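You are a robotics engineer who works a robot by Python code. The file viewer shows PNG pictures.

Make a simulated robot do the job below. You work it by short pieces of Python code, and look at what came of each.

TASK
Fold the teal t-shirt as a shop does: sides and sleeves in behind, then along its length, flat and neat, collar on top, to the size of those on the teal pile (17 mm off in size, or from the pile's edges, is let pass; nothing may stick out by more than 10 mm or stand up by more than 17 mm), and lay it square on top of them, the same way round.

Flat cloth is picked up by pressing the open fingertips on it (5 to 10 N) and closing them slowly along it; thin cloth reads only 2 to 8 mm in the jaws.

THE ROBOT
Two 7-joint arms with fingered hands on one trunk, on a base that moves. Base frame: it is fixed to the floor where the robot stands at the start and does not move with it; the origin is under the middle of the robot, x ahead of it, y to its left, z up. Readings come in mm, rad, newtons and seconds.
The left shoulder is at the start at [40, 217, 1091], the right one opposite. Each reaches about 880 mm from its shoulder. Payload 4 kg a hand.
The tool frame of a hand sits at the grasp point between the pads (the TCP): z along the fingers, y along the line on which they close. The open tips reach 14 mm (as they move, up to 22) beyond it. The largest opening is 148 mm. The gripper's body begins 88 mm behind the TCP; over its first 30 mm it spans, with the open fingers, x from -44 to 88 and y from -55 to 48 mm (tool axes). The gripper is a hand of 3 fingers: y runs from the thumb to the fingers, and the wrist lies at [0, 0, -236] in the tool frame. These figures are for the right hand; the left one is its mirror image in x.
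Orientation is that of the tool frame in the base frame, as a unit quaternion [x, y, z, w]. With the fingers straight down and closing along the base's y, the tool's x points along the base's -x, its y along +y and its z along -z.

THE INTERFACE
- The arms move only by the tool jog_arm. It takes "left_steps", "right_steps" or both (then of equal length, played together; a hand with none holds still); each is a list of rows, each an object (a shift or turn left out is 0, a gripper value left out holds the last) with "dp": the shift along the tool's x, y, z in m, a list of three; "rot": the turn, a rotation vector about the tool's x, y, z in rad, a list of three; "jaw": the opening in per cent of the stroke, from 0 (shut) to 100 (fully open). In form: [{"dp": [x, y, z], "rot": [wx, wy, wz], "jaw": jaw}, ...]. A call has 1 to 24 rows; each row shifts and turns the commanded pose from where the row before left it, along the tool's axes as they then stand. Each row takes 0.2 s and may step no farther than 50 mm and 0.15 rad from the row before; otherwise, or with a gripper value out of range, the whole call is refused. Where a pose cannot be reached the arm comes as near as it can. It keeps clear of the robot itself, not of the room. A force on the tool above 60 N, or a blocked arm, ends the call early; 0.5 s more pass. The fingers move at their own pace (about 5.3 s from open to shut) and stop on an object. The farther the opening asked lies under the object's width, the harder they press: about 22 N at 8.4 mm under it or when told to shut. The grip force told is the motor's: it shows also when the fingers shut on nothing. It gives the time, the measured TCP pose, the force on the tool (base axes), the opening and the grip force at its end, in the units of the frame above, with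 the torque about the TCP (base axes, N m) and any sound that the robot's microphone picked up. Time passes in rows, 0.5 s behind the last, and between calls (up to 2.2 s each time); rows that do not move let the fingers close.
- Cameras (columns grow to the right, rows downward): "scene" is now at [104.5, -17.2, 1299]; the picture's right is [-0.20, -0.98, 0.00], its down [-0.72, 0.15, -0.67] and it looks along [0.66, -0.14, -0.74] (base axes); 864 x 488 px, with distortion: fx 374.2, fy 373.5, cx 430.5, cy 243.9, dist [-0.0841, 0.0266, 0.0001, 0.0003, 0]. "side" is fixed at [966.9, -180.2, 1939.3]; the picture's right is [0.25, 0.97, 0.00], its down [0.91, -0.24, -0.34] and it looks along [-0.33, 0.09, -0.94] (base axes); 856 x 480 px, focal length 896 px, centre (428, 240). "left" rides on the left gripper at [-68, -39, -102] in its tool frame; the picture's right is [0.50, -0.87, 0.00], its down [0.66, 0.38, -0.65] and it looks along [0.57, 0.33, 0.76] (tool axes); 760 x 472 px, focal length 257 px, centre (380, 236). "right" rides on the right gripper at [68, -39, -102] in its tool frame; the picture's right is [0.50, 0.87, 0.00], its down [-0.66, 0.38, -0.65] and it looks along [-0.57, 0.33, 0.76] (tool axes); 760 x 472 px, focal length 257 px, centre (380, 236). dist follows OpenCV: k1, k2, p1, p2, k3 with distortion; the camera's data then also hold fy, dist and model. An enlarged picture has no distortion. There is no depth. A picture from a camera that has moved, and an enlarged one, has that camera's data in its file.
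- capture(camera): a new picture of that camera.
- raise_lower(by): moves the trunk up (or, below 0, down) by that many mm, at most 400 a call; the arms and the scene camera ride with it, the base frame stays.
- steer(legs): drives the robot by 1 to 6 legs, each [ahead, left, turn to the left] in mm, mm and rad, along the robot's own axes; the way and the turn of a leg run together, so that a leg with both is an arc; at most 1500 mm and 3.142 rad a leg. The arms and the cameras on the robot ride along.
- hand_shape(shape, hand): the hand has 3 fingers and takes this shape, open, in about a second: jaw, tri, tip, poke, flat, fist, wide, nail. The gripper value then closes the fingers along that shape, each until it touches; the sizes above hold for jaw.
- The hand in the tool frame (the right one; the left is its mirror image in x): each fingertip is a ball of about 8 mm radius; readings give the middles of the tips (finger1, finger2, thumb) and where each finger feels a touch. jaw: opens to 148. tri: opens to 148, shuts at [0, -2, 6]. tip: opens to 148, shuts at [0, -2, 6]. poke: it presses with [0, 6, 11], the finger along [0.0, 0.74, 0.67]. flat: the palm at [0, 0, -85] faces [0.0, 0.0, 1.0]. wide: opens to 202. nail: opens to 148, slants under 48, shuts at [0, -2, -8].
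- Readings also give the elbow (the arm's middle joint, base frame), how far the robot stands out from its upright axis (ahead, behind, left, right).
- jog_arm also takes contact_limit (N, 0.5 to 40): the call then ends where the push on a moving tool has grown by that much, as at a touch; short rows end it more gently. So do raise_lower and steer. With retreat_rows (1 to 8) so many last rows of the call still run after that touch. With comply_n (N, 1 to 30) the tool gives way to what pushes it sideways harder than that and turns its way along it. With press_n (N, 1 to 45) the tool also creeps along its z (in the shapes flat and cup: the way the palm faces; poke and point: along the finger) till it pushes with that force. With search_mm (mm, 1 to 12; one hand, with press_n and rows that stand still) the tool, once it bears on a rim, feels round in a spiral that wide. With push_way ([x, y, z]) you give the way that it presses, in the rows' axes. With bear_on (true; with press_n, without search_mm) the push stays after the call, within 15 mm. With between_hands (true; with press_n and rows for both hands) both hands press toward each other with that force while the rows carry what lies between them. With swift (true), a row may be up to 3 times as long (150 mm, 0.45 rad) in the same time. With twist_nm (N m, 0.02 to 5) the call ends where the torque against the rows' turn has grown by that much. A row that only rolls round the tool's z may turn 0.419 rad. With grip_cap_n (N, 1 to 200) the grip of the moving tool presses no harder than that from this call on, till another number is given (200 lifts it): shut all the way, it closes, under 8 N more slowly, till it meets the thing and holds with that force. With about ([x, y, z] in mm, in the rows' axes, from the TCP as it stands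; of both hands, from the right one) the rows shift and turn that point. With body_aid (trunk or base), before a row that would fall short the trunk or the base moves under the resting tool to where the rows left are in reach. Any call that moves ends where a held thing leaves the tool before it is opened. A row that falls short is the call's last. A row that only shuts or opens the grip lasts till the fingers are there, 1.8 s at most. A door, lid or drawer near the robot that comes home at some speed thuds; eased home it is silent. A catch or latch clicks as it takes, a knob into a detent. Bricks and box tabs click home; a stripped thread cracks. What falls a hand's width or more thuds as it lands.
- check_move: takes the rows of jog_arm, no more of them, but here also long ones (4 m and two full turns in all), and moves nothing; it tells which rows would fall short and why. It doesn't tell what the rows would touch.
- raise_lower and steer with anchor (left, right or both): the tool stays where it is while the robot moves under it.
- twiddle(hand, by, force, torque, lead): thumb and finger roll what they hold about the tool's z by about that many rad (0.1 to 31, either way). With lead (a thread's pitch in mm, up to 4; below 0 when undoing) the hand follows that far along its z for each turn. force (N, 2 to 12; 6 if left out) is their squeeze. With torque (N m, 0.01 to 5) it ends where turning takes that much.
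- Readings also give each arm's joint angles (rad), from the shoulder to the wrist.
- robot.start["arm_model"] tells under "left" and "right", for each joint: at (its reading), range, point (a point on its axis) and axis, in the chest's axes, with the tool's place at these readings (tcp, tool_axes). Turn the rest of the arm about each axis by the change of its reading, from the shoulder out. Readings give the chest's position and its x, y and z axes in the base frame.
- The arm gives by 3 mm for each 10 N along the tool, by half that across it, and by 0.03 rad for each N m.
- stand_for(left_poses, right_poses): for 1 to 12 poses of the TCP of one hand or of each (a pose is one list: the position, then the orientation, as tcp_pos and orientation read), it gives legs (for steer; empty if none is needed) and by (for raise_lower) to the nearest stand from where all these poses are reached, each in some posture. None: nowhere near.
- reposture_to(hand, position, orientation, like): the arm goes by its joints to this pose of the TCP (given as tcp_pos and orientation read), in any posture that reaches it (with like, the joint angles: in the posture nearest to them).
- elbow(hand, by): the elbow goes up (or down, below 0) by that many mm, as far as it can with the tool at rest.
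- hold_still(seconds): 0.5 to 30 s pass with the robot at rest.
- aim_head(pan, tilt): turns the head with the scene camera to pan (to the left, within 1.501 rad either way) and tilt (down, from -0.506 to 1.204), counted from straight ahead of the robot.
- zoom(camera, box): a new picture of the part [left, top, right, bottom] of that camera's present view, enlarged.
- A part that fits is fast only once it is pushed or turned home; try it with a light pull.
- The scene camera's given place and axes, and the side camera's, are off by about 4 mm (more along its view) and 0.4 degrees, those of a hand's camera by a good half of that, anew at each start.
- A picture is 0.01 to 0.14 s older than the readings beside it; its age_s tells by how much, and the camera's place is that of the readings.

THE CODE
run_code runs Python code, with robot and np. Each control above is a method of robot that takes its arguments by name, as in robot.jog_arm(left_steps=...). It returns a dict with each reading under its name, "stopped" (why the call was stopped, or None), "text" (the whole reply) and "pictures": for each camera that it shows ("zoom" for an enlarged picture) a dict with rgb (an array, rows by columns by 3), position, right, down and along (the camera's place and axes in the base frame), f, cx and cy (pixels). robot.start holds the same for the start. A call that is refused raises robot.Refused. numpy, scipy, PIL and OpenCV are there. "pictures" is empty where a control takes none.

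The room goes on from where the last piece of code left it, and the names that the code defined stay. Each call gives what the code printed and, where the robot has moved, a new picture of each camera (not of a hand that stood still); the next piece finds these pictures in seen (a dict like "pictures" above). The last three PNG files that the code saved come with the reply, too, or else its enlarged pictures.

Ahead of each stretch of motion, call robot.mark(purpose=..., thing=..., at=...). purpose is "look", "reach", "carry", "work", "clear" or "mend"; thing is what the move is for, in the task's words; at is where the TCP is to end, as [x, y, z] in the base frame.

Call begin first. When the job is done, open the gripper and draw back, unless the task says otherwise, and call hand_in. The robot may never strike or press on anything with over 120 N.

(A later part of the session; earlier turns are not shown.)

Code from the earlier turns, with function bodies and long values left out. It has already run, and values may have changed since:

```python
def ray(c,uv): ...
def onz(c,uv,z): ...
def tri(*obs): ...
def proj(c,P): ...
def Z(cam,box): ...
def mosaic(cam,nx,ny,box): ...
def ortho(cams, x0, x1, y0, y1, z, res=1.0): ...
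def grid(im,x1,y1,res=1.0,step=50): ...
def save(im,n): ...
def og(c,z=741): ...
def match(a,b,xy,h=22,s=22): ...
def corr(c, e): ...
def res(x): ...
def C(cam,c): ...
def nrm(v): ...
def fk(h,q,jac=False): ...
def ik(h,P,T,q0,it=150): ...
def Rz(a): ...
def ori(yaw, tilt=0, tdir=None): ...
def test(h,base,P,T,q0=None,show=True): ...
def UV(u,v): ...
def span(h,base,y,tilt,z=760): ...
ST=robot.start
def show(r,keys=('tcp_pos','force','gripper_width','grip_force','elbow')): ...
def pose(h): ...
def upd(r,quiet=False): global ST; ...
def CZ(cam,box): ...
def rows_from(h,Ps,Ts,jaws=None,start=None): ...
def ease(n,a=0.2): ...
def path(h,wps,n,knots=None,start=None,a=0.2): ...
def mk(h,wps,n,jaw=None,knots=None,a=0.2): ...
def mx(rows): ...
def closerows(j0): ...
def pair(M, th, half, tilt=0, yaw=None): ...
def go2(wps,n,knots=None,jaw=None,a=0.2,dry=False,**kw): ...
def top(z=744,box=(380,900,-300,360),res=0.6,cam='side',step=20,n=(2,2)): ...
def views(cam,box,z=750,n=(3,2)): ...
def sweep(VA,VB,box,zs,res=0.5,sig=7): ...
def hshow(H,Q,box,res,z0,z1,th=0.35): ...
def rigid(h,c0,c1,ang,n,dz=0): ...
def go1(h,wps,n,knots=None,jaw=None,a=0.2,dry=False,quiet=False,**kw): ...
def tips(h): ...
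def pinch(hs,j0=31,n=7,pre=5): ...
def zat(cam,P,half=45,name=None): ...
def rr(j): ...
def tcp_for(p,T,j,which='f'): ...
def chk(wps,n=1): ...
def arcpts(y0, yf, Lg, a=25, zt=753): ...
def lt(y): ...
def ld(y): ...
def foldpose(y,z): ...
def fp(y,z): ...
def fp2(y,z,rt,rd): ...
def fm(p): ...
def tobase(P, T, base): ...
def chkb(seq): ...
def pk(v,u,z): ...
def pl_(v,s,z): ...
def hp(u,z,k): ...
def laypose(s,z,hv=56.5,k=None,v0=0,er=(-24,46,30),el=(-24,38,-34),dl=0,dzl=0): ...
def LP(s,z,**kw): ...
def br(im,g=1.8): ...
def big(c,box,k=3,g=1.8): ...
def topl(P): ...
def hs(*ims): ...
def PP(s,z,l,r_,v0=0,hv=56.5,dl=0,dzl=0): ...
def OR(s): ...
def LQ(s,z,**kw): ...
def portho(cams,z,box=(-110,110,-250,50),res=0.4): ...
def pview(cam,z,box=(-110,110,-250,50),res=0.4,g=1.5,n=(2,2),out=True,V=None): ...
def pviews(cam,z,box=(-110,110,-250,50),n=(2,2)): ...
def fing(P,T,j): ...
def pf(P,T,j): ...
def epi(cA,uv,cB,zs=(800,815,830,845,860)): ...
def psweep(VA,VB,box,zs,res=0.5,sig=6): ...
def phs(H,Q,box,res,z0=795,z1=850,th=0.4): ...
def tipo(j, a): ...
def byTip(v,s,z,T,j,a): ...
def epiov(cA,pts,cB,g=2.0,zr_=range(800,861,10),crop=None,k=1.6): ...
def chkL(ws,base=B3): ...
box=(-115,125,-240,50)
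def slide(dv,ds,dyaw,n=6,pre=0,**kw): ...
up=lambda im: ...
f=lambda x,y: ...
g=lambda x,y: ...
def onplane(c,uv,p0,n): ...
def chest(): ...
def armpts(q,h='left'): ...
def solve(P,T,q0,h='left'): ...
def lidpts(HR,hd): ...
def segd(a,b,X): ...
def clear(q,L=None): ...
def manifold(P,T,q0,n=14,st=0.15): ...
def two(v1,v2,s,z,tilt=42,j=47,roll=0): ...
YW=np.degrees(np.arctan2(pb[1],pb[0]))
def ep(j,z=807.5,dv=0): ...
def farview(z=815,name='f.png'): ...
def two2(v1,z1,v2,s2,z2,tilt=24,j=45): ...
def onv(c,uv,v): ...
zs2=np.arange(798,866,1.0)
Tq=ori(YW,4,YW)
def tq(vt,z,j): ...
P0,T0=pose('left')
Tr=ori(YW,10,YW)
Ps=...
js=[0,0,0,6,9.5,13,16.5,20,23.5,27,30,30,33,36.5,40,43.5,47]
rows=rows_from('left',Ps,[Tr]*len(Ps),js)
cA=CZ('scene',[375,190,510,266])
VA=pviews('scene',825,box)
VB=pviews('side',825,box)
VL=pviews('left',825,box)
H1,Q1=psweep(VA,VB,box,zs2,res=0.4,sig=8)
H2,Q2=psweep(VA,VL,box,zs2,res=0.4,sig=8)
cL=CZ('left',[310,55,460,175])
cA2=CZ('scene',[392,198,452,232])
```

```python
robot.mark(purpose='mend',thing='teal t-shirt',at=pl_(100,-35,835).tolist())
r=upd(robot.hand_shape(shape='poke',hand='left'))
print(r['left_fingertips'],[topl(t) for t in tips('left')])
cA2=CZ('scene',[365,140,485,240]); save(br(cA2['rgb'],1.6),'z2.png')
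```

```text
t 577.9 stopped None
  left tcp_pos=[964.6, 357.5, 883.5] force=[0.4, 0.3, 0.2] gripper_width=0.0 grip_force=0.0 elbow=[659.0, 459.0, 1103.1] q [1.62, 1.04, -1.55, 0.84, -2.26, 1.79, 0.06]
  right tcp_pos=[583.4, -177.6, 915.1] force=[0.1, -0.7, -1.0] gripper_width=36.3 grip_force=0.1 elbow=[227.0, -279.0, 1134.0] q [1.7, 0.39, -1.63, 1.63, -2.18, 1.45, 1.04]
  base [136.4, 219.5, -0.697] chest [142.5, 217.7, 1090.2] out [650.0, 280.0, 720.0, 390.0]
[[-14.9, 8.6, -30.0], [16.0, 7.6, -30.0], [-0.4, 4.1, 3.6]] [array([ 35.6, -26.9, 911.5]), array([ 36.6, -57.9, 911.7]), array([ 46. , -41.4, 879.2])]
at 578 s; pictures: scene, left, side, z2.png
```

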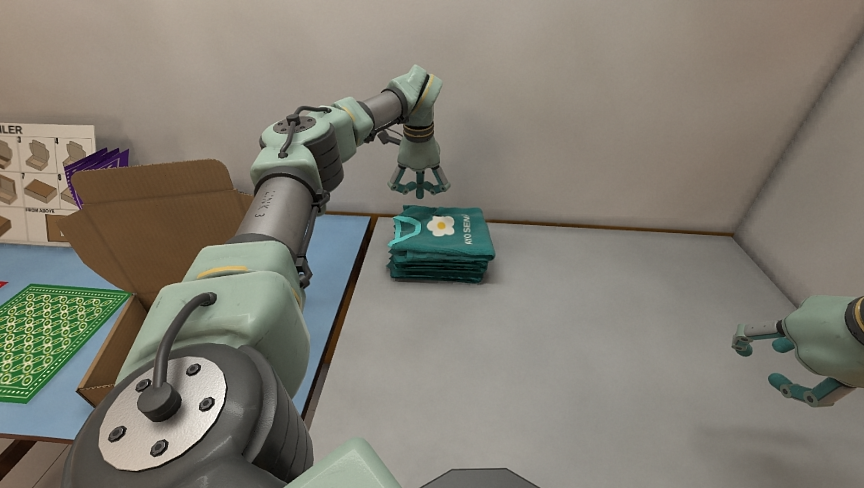

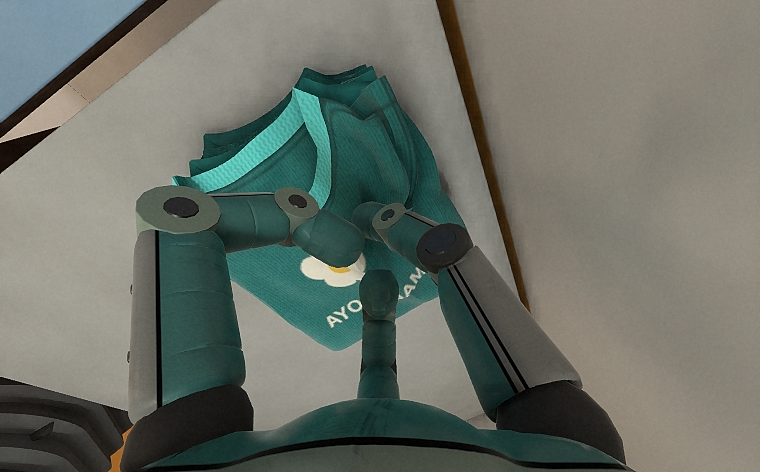

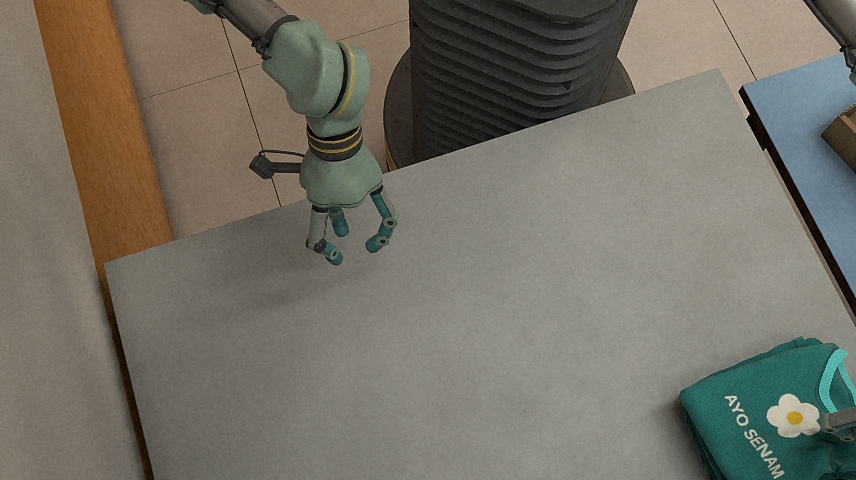

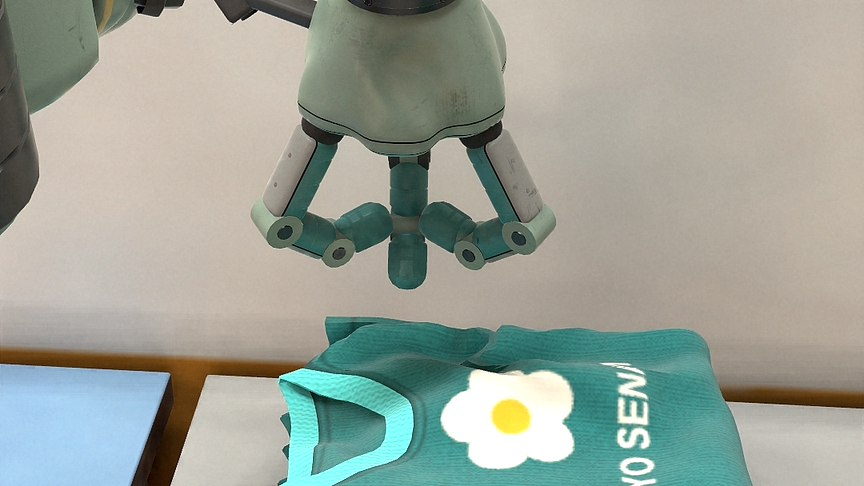

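```python
PK=np.array([-0.4,4.1,3.6])
def pk_(v,s,z,tilt): T=ori(YW,tilt,YW); return pl_(v,s,z)-T@PK,T
SK=-24
robot.mark(purpose='mend',thing='teal t-shirt',at=pk_(58,SK,816,7)[0].tolist())
r=go1('left',[pk_(95,SK-4,858,12),pk_(100,SK,836,12),pk_(97,SK,828,12),pk_(87,SK,818.5,11),pk_(80,SK,816,10)],15)
print([topl(t) for t in tips('left')])
cL=CZ('left',[280,90,480,250]); save(br(cL['rgb'],2.1),'z1.png')
cA2=CZ('scene',[385,190,465,235]); save(br(cA2['rgb'],2.0),'z2.png')
```

```text
(np.float64(9.8), np.float64(0.012)) left hand would fall short: row 6, 7, 9 (row 6: the arm is stretched; short by 7.0 mm and 0.0 rad; no clear posture reaches the last pose from here; it does with the base 100.0 mm ahead and 0.0 to the left; it does with the tool turned by [0.035, -0.262, 0.0] rad about the base axes; with body_aid the robot looks for a place from which the rows are in reach)
left fingertips at the last pose, as now bent (base frame): [[981.0, 392.0, 849.0], [985.0, 361.0, 849.0], [993.0, 378.0, 815.0]]
[array([ 35.6, -26.9, 911.5]), array([ 36.6, -57.9, 911.7]), array([ 46. , -41.4, 879.2])]
at 578 s; pictures: scene, side, z1.png, z2.png
```

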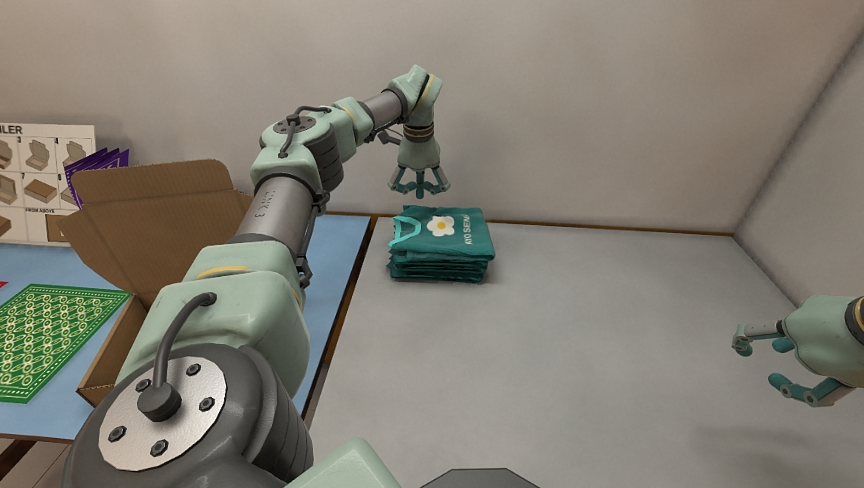

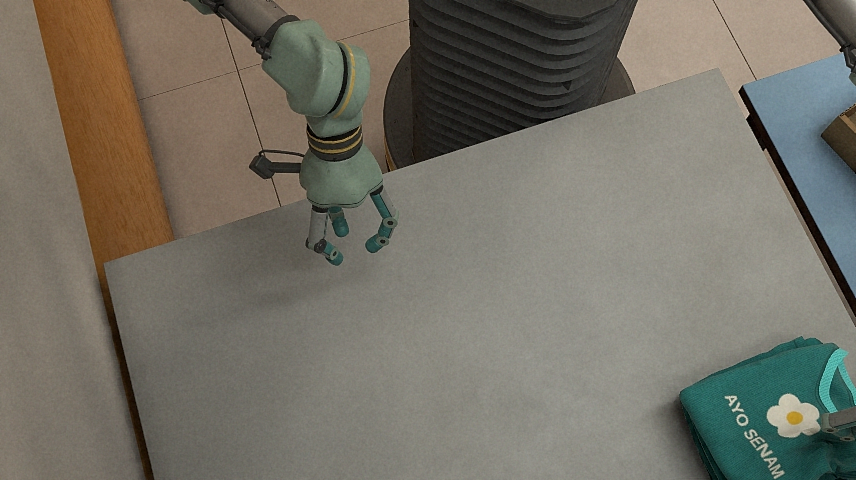

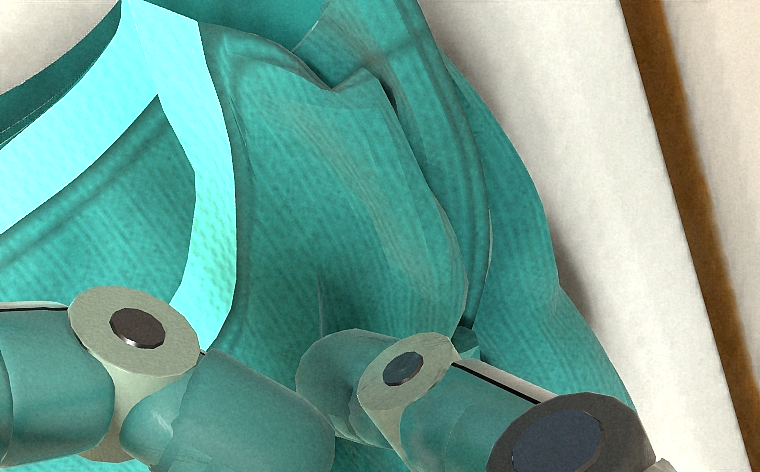

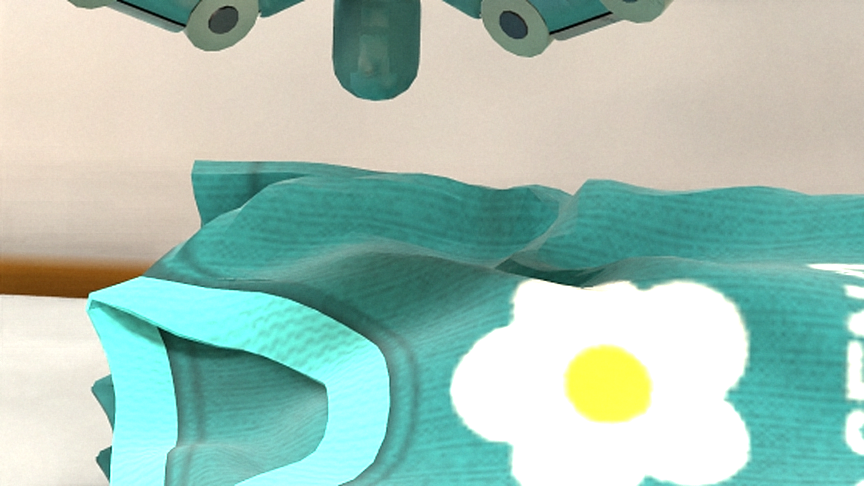

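```python
r=go1('left',[pk_(95,SK-4,858,17),pk_(100,SK,836,18),pk_(97,SK,828,17),pk_(87,SK,818.5,14),pk_(80,SK,816,12)],14)
print([topl(t) for t in tips('left')])
cL=CZ('left',[280,90,480,250]); save(br(cL['rgb'],2.1),'z1.png')
cA2=CZ('scene',[385,190,465,235]); save(br(cA2['rgb'],2.0),'z2.png')
```

```text
t 582.0 stopped None
  left tcp_pos=[996.1, 379.2, 820.7] force=[0.3, 0.1, 0.8] gripper_width=0.0 grip_force=0.2 elbow=[667.0, 420.0, 1070.0] q [1.47, 0.94, -1.48, 0.52, -2.16, 1.58, -0.07]
  right tcp_pos=[583.4, -177.5, 915.2] force=[0.6, -1.3, -0.9] gripper_width=36.3 grip_force=0.1 elbow=[227.0, -279.0, 1134.0] q [1.7, 0.39, -1.63, 1.63, -2.18, 1.45, 1.04]
  base [136.4, 219.5, -0.697] chest [142.5, 217.8, 1090.2] out [650.0, 280.0, 760.0, 390.0]
[array([ 68.1,  -7.9, 850.3]), array([ 66.9, -41.8, 850.2]), array([ 84.8, -25. , 814.7])]
at 582 s; pictures: scene, left, side, z1.png, z2.png
```

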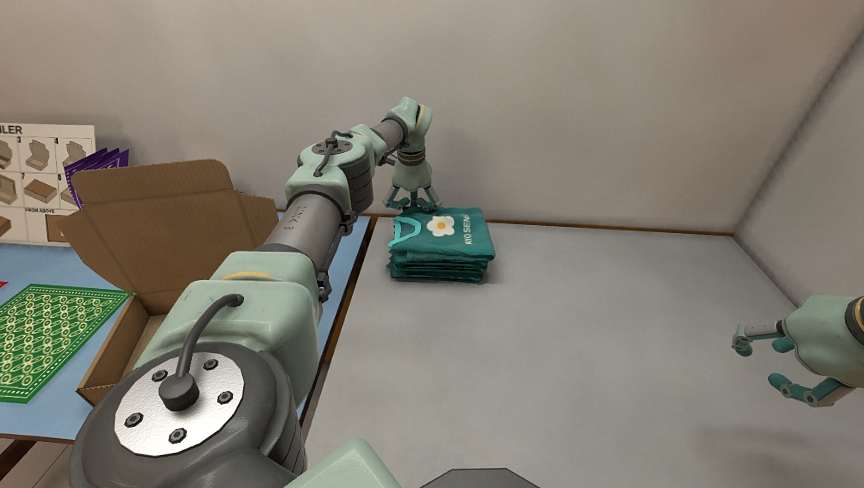

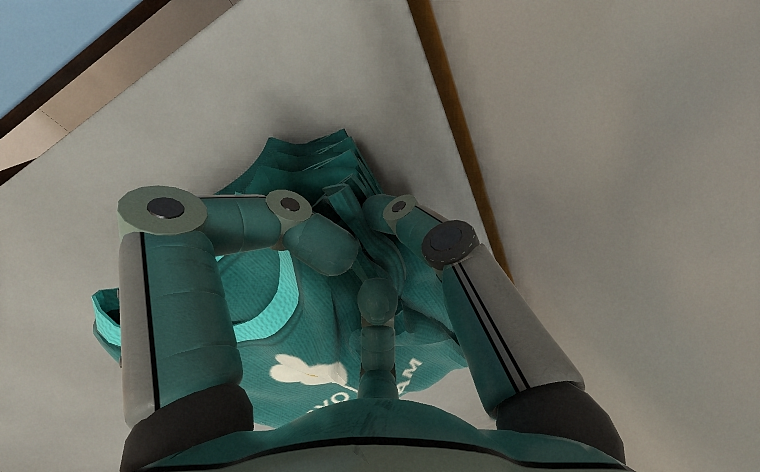

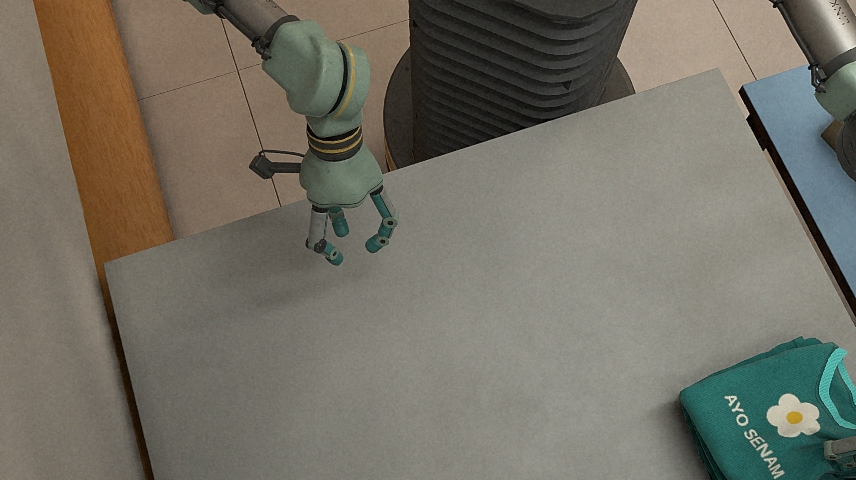

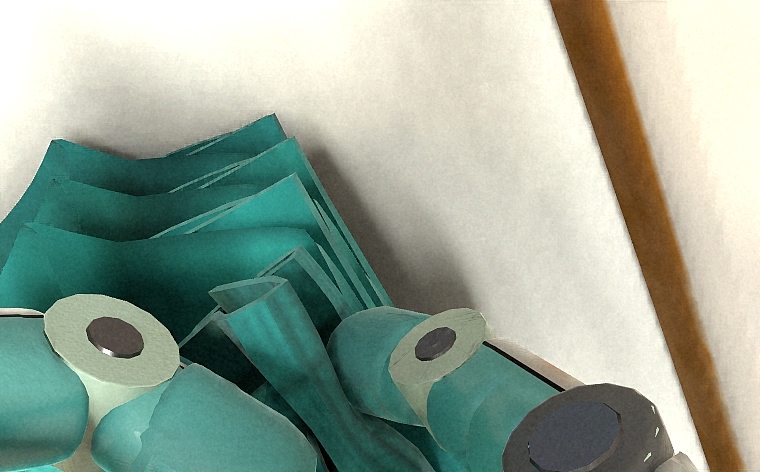

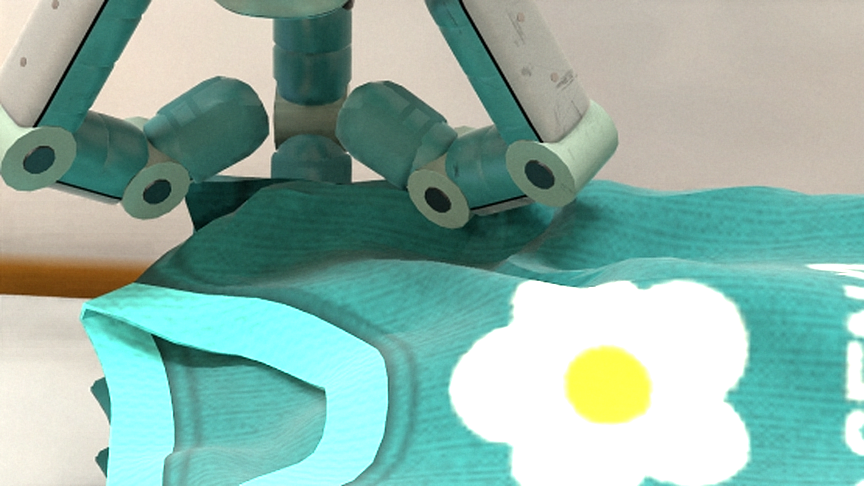

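```python
for uv in ((288,280),(210,292),(228,313),(303,246),(260,272)):
    print(uv,[ (z,topl(onz(cL,uv,z))[:2].tolist(),np.round(proj(cA2,[onz(cL,uv,z)])[0]).tolist()) for z in (808,816,824,832)])
cL2=CZ('left',[315,165,415,265]); save(br(cL2['rgb'],2.3),'z1.png')
V=farview(820)
```

```text
(288, 280) [(808, [80.5, -5.2], [229.0, 250.0]), (816, [81.9, -2.0], [214.0, 217.0]), (824, [83.3, 1.2], [199.0, 183.0]), (832, [84.7, 4.4], [184.0, 149.0])]
(210, 292) [(808, [68.8, 0.4], [200.0, 279.0]), (816, [71.0, 3.2], [186.0, 243.0]), (824, [73.2, 6.1], [173.0, 207.0]), (832, [75.4, 8.9], [160.0, 171.0])]
(228, 313) [(808, [68.9, -4.3], [221.0, 279.0]), (816, [71.0, -1.2], [206.0, 243.0]), (824, [73.2, 2.0], [192.0, 207.0]), (832, [75.4, 5.1], [177.0, 171.0])]
(303, 246) [(808, [85.8, -1.8], [216.0, 237.0]), (816, [86.8, 1.2], [202.0, 204.0]), (824, [87.9, 4.2], [188.0, 172.0]), (832, [89.0, 7.2], [174.0, 139.0])]
(260, 272) [(808, [77.5, -1.4], [211.0, 257.0]), (816, [79.1, 1.5], [198.0, 223.0]), (824, [80.7, 4.5], [184.0, 189.0]), (832, [82.3, 7.4], [170.0, 154.0])]
camera [101.5  42.4 927. ]
at 582 s; pictures: z1.png, f.png
```

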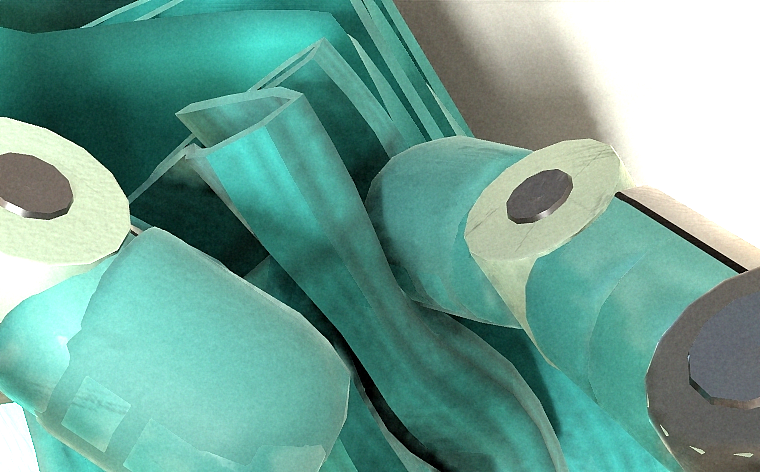

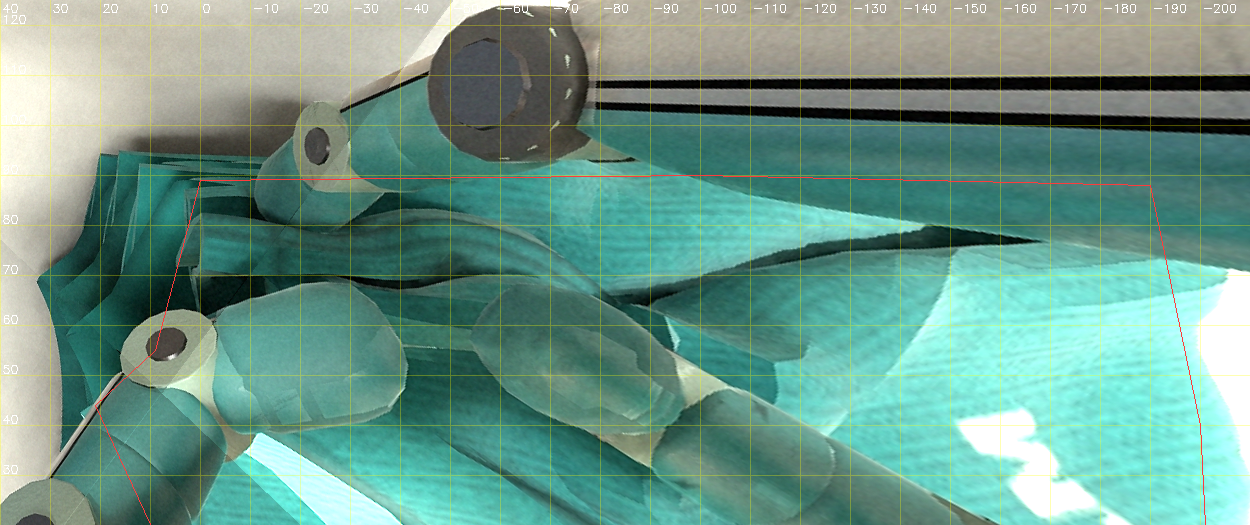

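```python
print(ST['left_fingertips']); PK=np.array(ST['left_fingertips'][2],float)
robot.mark(purpose='mend',thing='teal t-shirt',at=pk_(44,-94,822,6)[0].tolist())
r=go1('left',[pk_(87,SK-1,820,13),pk_(94,SK-1,829,15),pk_(94,-32,850,15),pk_(70,-65,866,11),pk_(45,-94,858,6)],14)
print([topl(t) for t in tips('left')])
V=farview(822)
cA2=CZ('scene',[375,190,510,266]); save(br(cA2['rgb'],1.8),'z2.png')
```

```text
[[-16.2, 8.8, -32.1], [17.7, 9.9, -32.3], [0.9, -0.2, 6.2]]
t 585.1 stopped None
  left tcp_pos=[965.4, 305.4, 864.0] force=[0.7, 0.4, 1.4] gripper_width=0.0 grip_force=0.1 elbow=[671.0, 393.0, 1097.0] q [1.59, 0.86, -1.56, 0.6, -2.2, 1.82, -0.02]
  right tcp_pos=[583.5, -177.7, 915.1] force=[0.5, -1.3, -0.8] gripper_width=36.3 grip_force=0.1 elbow=[227.0, -279.0, 1134.0] q [1.7, 0.39, -1.63, 1.63, -2.18, 1.45, 1.04]
  base [136.4, 219.5, -0.697] chest [142.6, 217.3, 1090.2] out [650.0, 280.0, 690.0, 390.0]
[array([ 31.8, -77.4, 895. ]), array([  30.7, -111.3,  895.2]), array([ 44.6, -94.5, 857.9])]
camera [ 73.2 -26.7 967.7]
at 585 s; pictures: scene, left, side, f.png, z2.png
```

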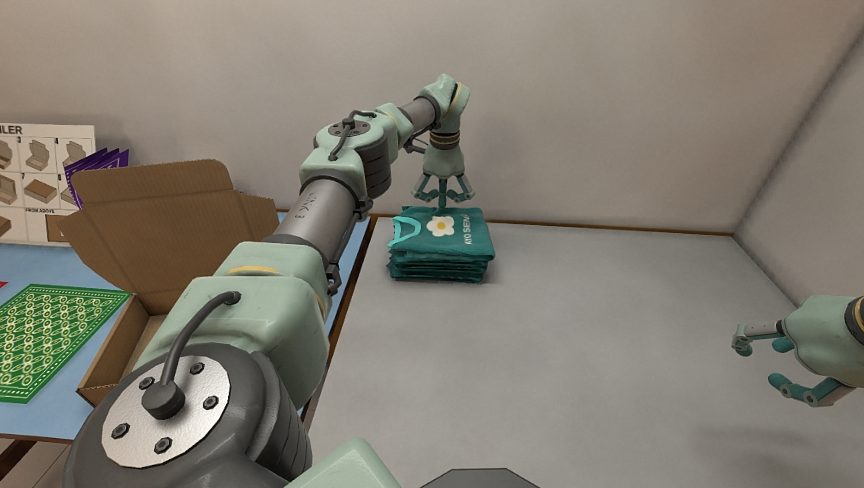

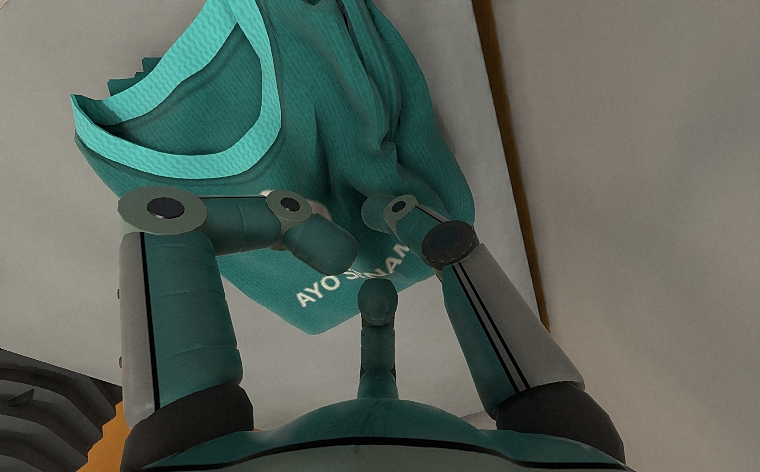

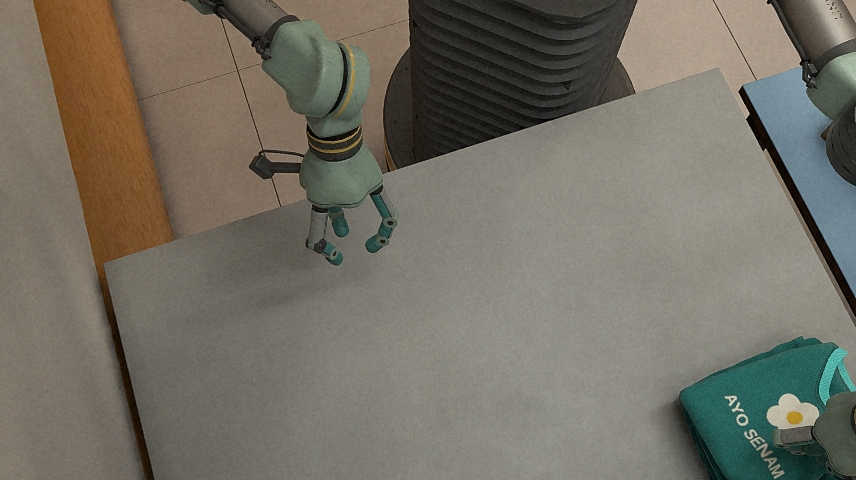

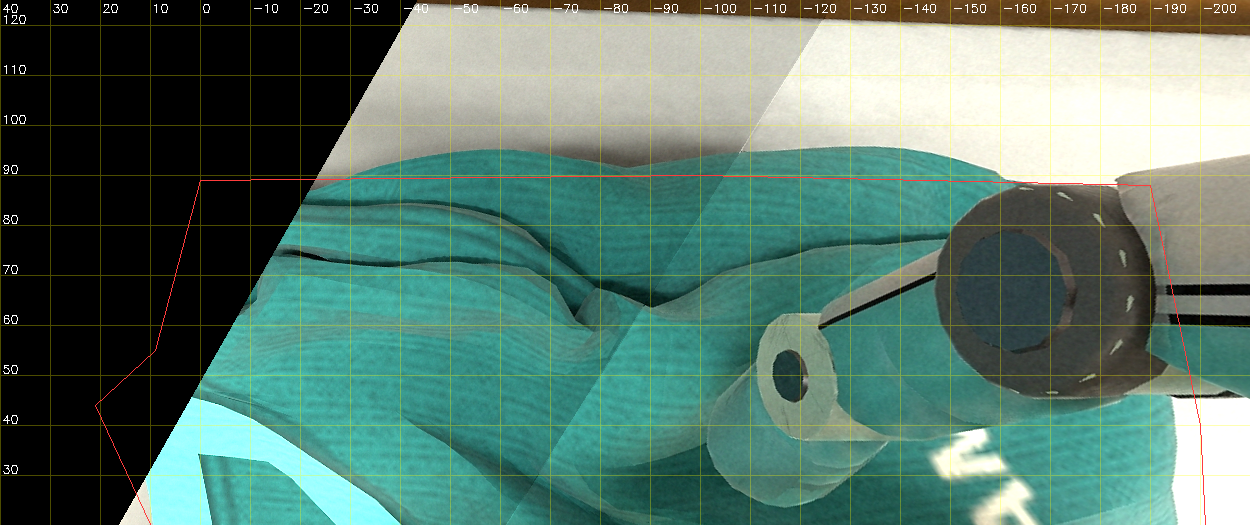

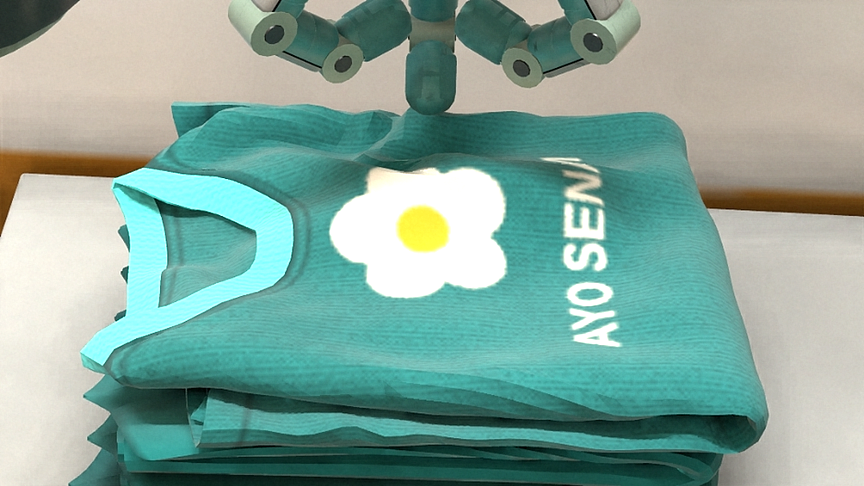

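```python
robot.mark(purpose='work',thing='teal t-shirt',at=pk_(70,-93,823,10)[0].tolist())
r=go1('left',[pk_(44,-93,836,6),pk_(45,-93,822,6),pk_(56,-93,822,8),pk_(70,-93,822.5,10)],13)
print([topl(t) for t in tips('left')])
V=farview(822)
cA2=CZ('scene',[375,190,510,266]); save(br(cA2['rgb'],1.8),'z2.png')
VA=pviews('scene',825,box); VB=pviews('side',825,box); VL=pviews('left',825,box)
H1,Q1=psweep(VA,VB,box,zs2,res=0.4,sig=8)
save(np.hstack([pview('side',820,box=box,V=VB),phs(H1,Q1,box,0.4)]),'h.png')
```

```text
t 588.4 stopped None
  left tcp_pos=[990.4, 309.7, 828.9] force=[-0.6, -0.3, 1.3] gripper_width=0.0 grip_force=0.0 elbow=[672.0, 363.0, 1076.0] q [1.51, 0.78, -1.52, 0.4, -2.17, 1.65, -0.05]
  right tcp_pos=[583.3, -177.4, 915.3] force=[0.3, -1.1, -1.4] gripper_width=36.3 grip_force=0.1 elbow=[227.0, -279.0, 1134.0] q [1.7, 0.39, -1.63, 1.63, -2.18, 1.45, 1.04]
  base [136.4, 219.5, -0.697] chest [142.3, 217.4, 1090.2] out [650.0, 280.0, 700.0, 390.0]
[array([ 54.9, -76.5, 859.1]), array([  53.9, -110.3,  858.9]), array([ 70.6, -92.7, 822.1])]
camera [ 91.1 -26.6 935. ]
at 588 s; pictures: scene, left, side, f.png, z2.png, h.png
```

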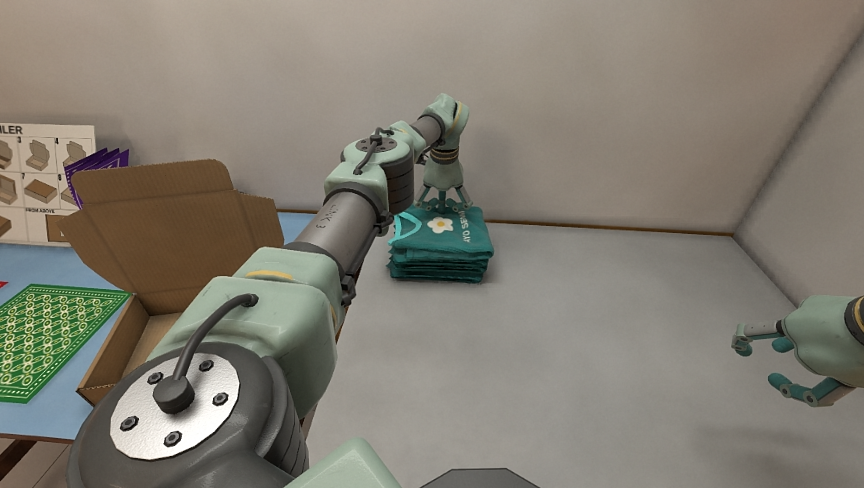

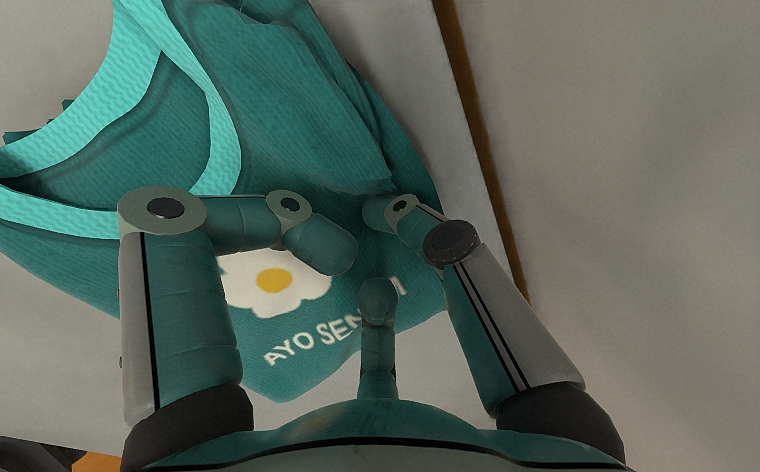

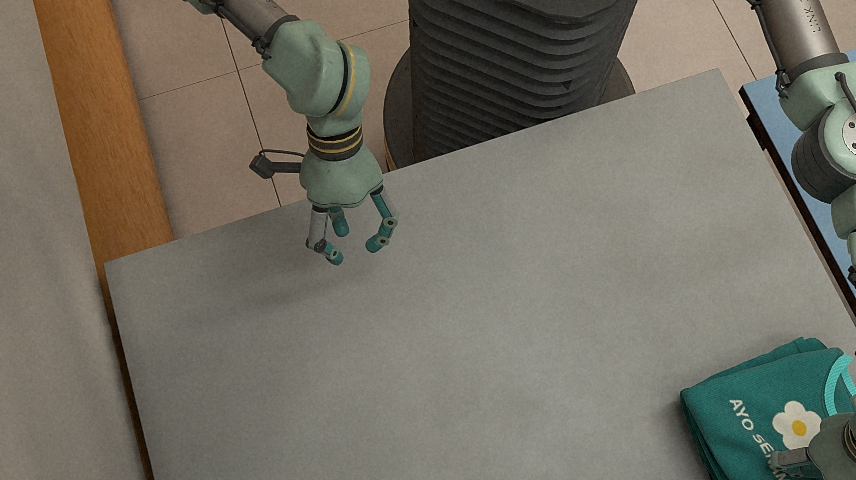

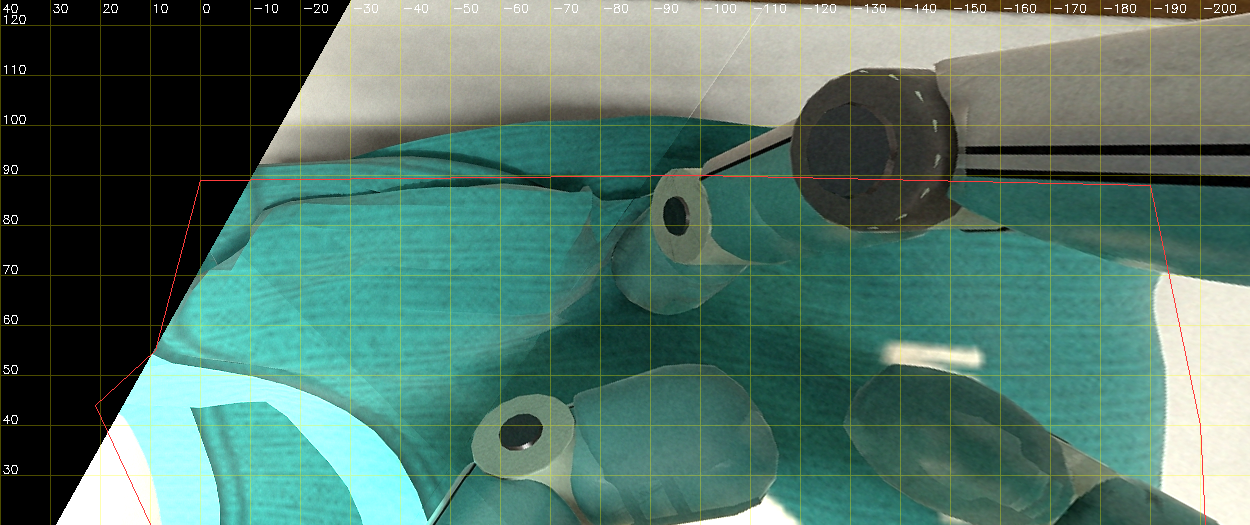

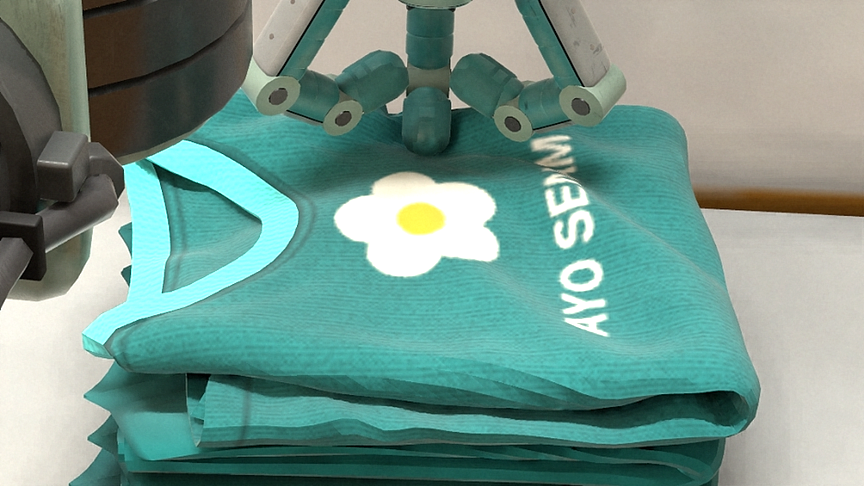

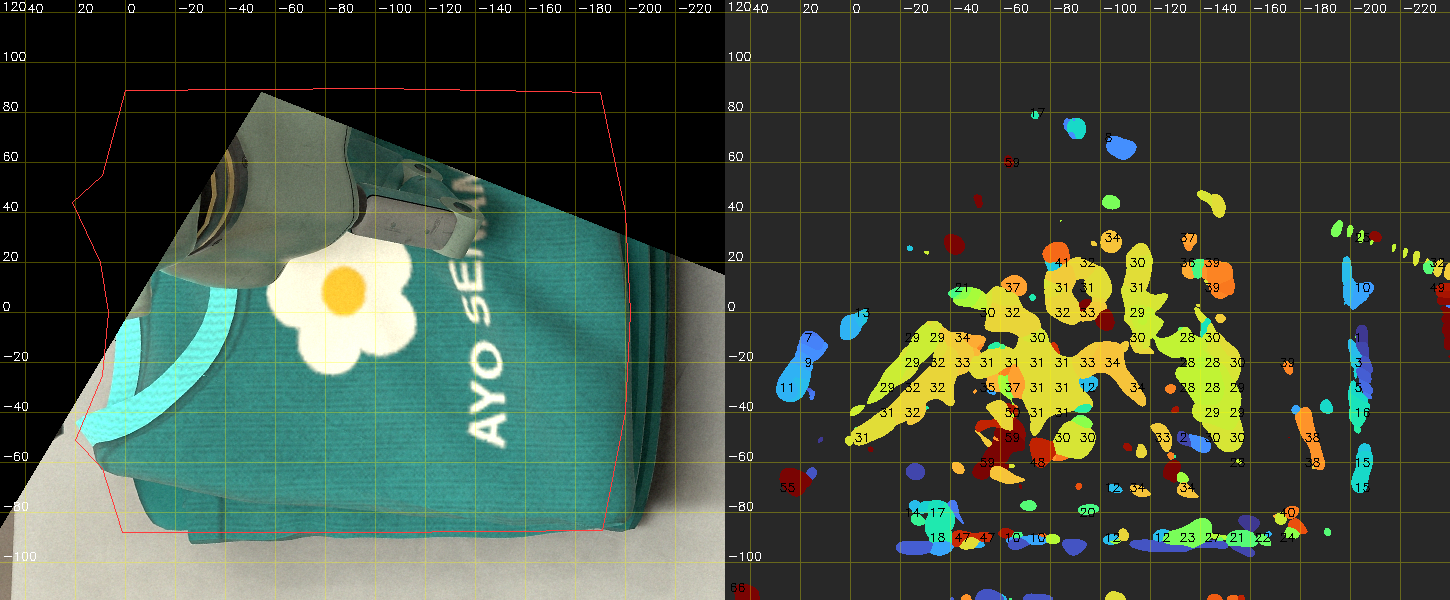

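```python
robot.mark(purpose='clear',thing='teal t-shirt',at=pk_(62,-40,885,12)[0].tolist())
r=go1('left',[pk_(63,-93,822,9),pk_(61,-93,830,9),pk_(60,-88,855,10),pk_(62,-40,885,12)],14)
V=farview(820)
cA2=CZ('scene',[375,190,510,266]); save(br(cA2['rgb'],1.8),'z2.png')
VA=pviews('scene',825,box); VB=pviews('side',825,box); VL=pviews('left',825,box)
H1,Q1=psweep(VA,VB,box,zs2,res=0.4,sig=8)
save(np.hstack([pview('side',820,box=box,V=VB),phs(H1,Q1,box,0.4)]),'h.png')
```

```text
t 592.5 stopped None
  left tcp_pos=[974.9, 361.8, 891.0] force=[0.1, -0.4, 0.6] gripper_width=0.0 grip_force=0.1 elbow=[660.0, 456.0, 1107.0] q [1.64, 1.04, -1.57, 0.81, -2.25, 1.76, 0.04]
  right tcp_pos=[583.4, -177.6, 915.1] force=[0.1, -0.9, -1.4] gripper_width=36.3 grip_force=0.0 elbow=[227.0, -279.0, 1134.0] q [1.7, 0.39, -1.63, 1.63, -2.18, 1.45, 1.04]
  base [136.4, 219.5, -0.697] chest [142.5, 217.7, 1090.2] out [650.0, 280.0, 730.0, 390.0]
camera [ 78.1  27.8 997.2]
at 592 s; pictures: scene, left, side, f.png, z2.png, h.png
```

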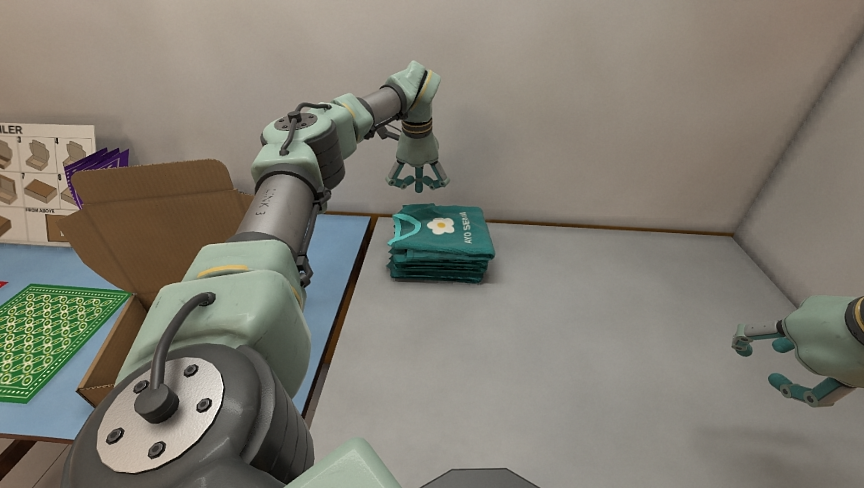

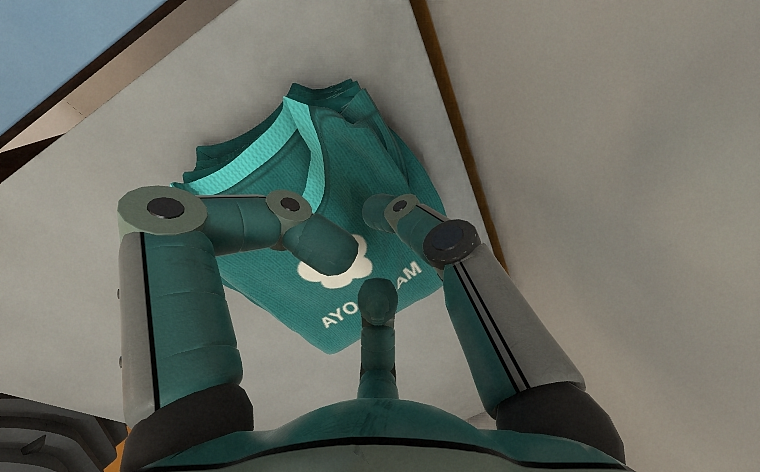

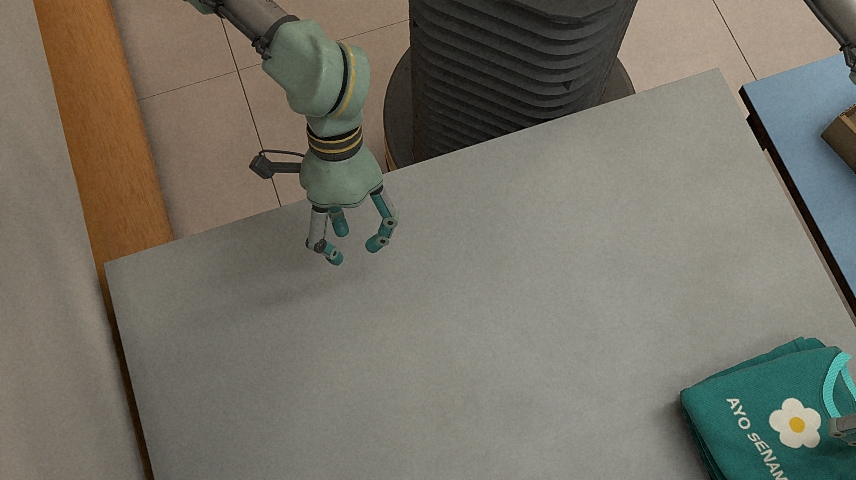

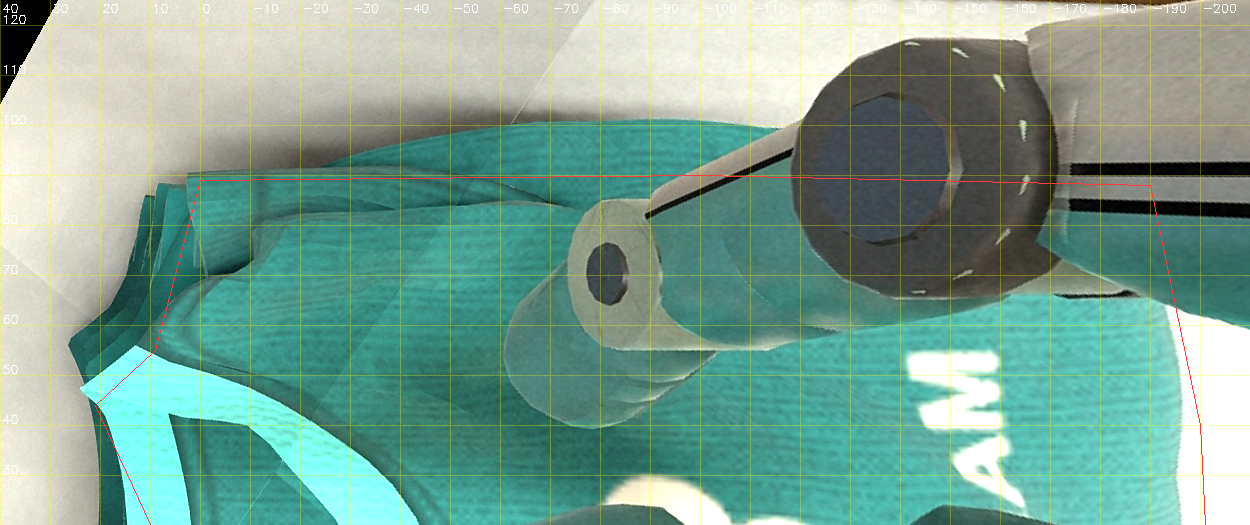

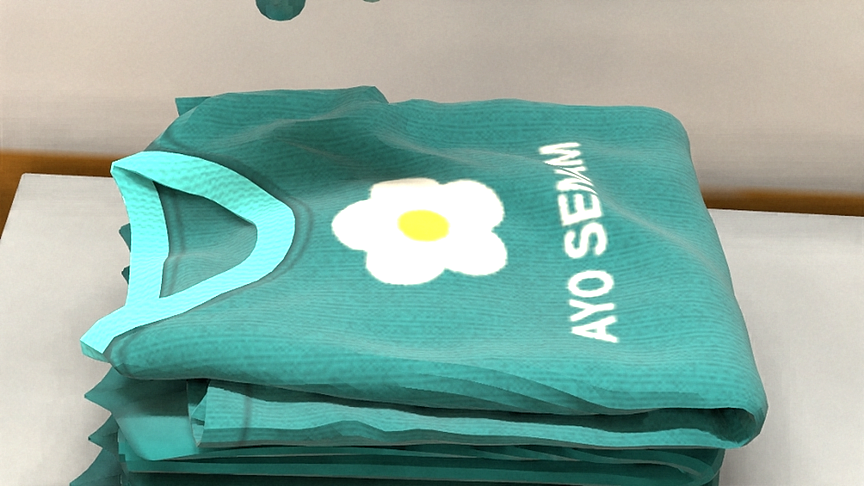

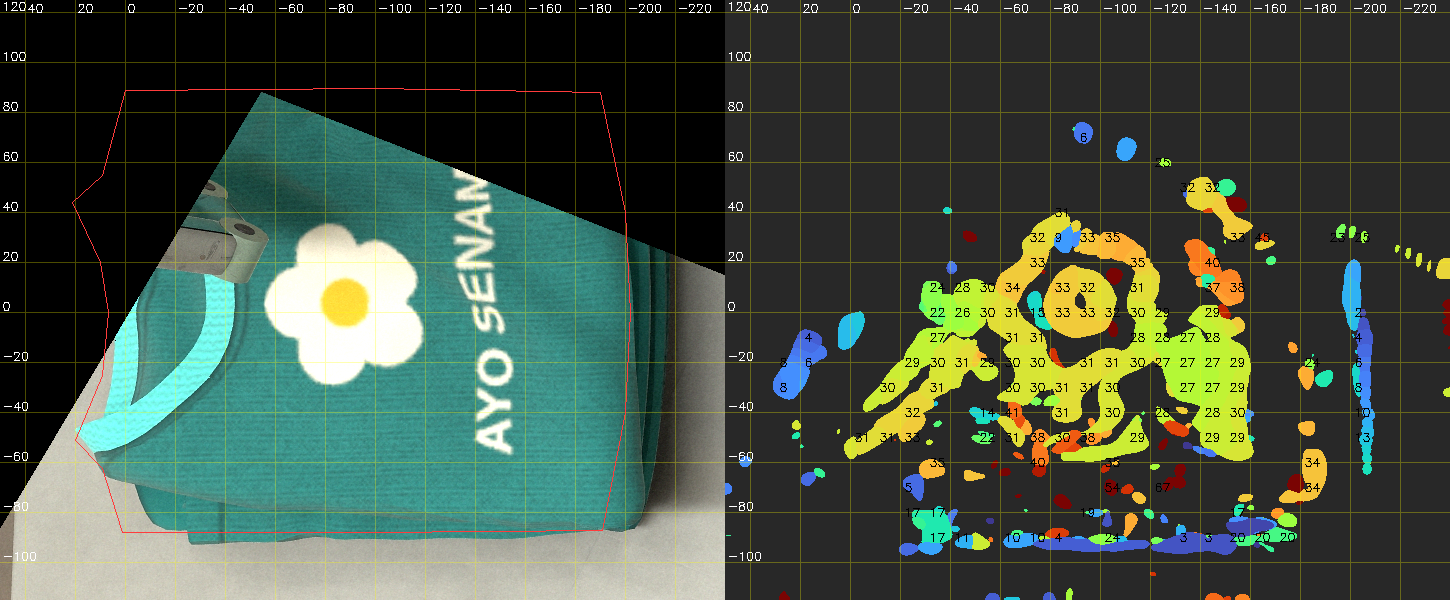

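```python
for uv in ((176,98),(240,93),(300,90),(372,87),(392,103),(420,99),(510,100),(560,105),(660,107)):
    print(uv,[onv(cA2,uv,v).tolist() for v in (72,82,90)])
cL=CZ('left',[320,70,470,230]); save(br(cL['rgb'],2.1),'z1.png')
cA3=CZ('scene',[398,198,448,226]); save(br(cA3['rgb'],2.0),'z2.png')
H2,Q2=psweep(VA,VL,box,zs2,res=0.4,sig=8); save(phs(H2,Q2,box,0.4),'h.png')
```

```text
(176, 98) [[72.0, 2.0, 836.2], [82.0, 3.3, 829.8], [90.0, 4.2, 824.7]]
(240, 93) [[72.0, -22.0, 839.1], [82.0, -21.0, 832.7], [90.0, -20.3, 827.7]]
(300, 90) [[72.0, -44.3, 841.1], [82.0, -43.7, 834.7], [90.0, -43.2, 829.7]]
(372, 87) [[72.0, -71.0, 843.2], [82.0, -70.8, 836.9], [90.0, -70.6, 831.9]]
(392, 103) [[72.0, -78.5, 836.4], [82.0, -78.4, 830.0], [90.0, -78.3, 824.9]]
(420, 99) [[72.0, -88.9, 838.5], [82.0, -88.9, 832.1], [90.0, -88.9, 827.0]]
(510, 100) [[72.0, -122.3, 839.0], [82.0, -122.7, 832.7], [90.0, -123.0, 827.6]]
(560, 105) [[72.0, -140.9, 837.4], [82.0, -141.6, 831.1], [90.0, -142.1, 826.0]]
(660, 107) [[72.0, -177.9, 837.7], [82.0, -179.1, 831.3], [90.0, -180.0, 826.2]]
at 592 s; pictures: z1.png, z2.png, h.png
```

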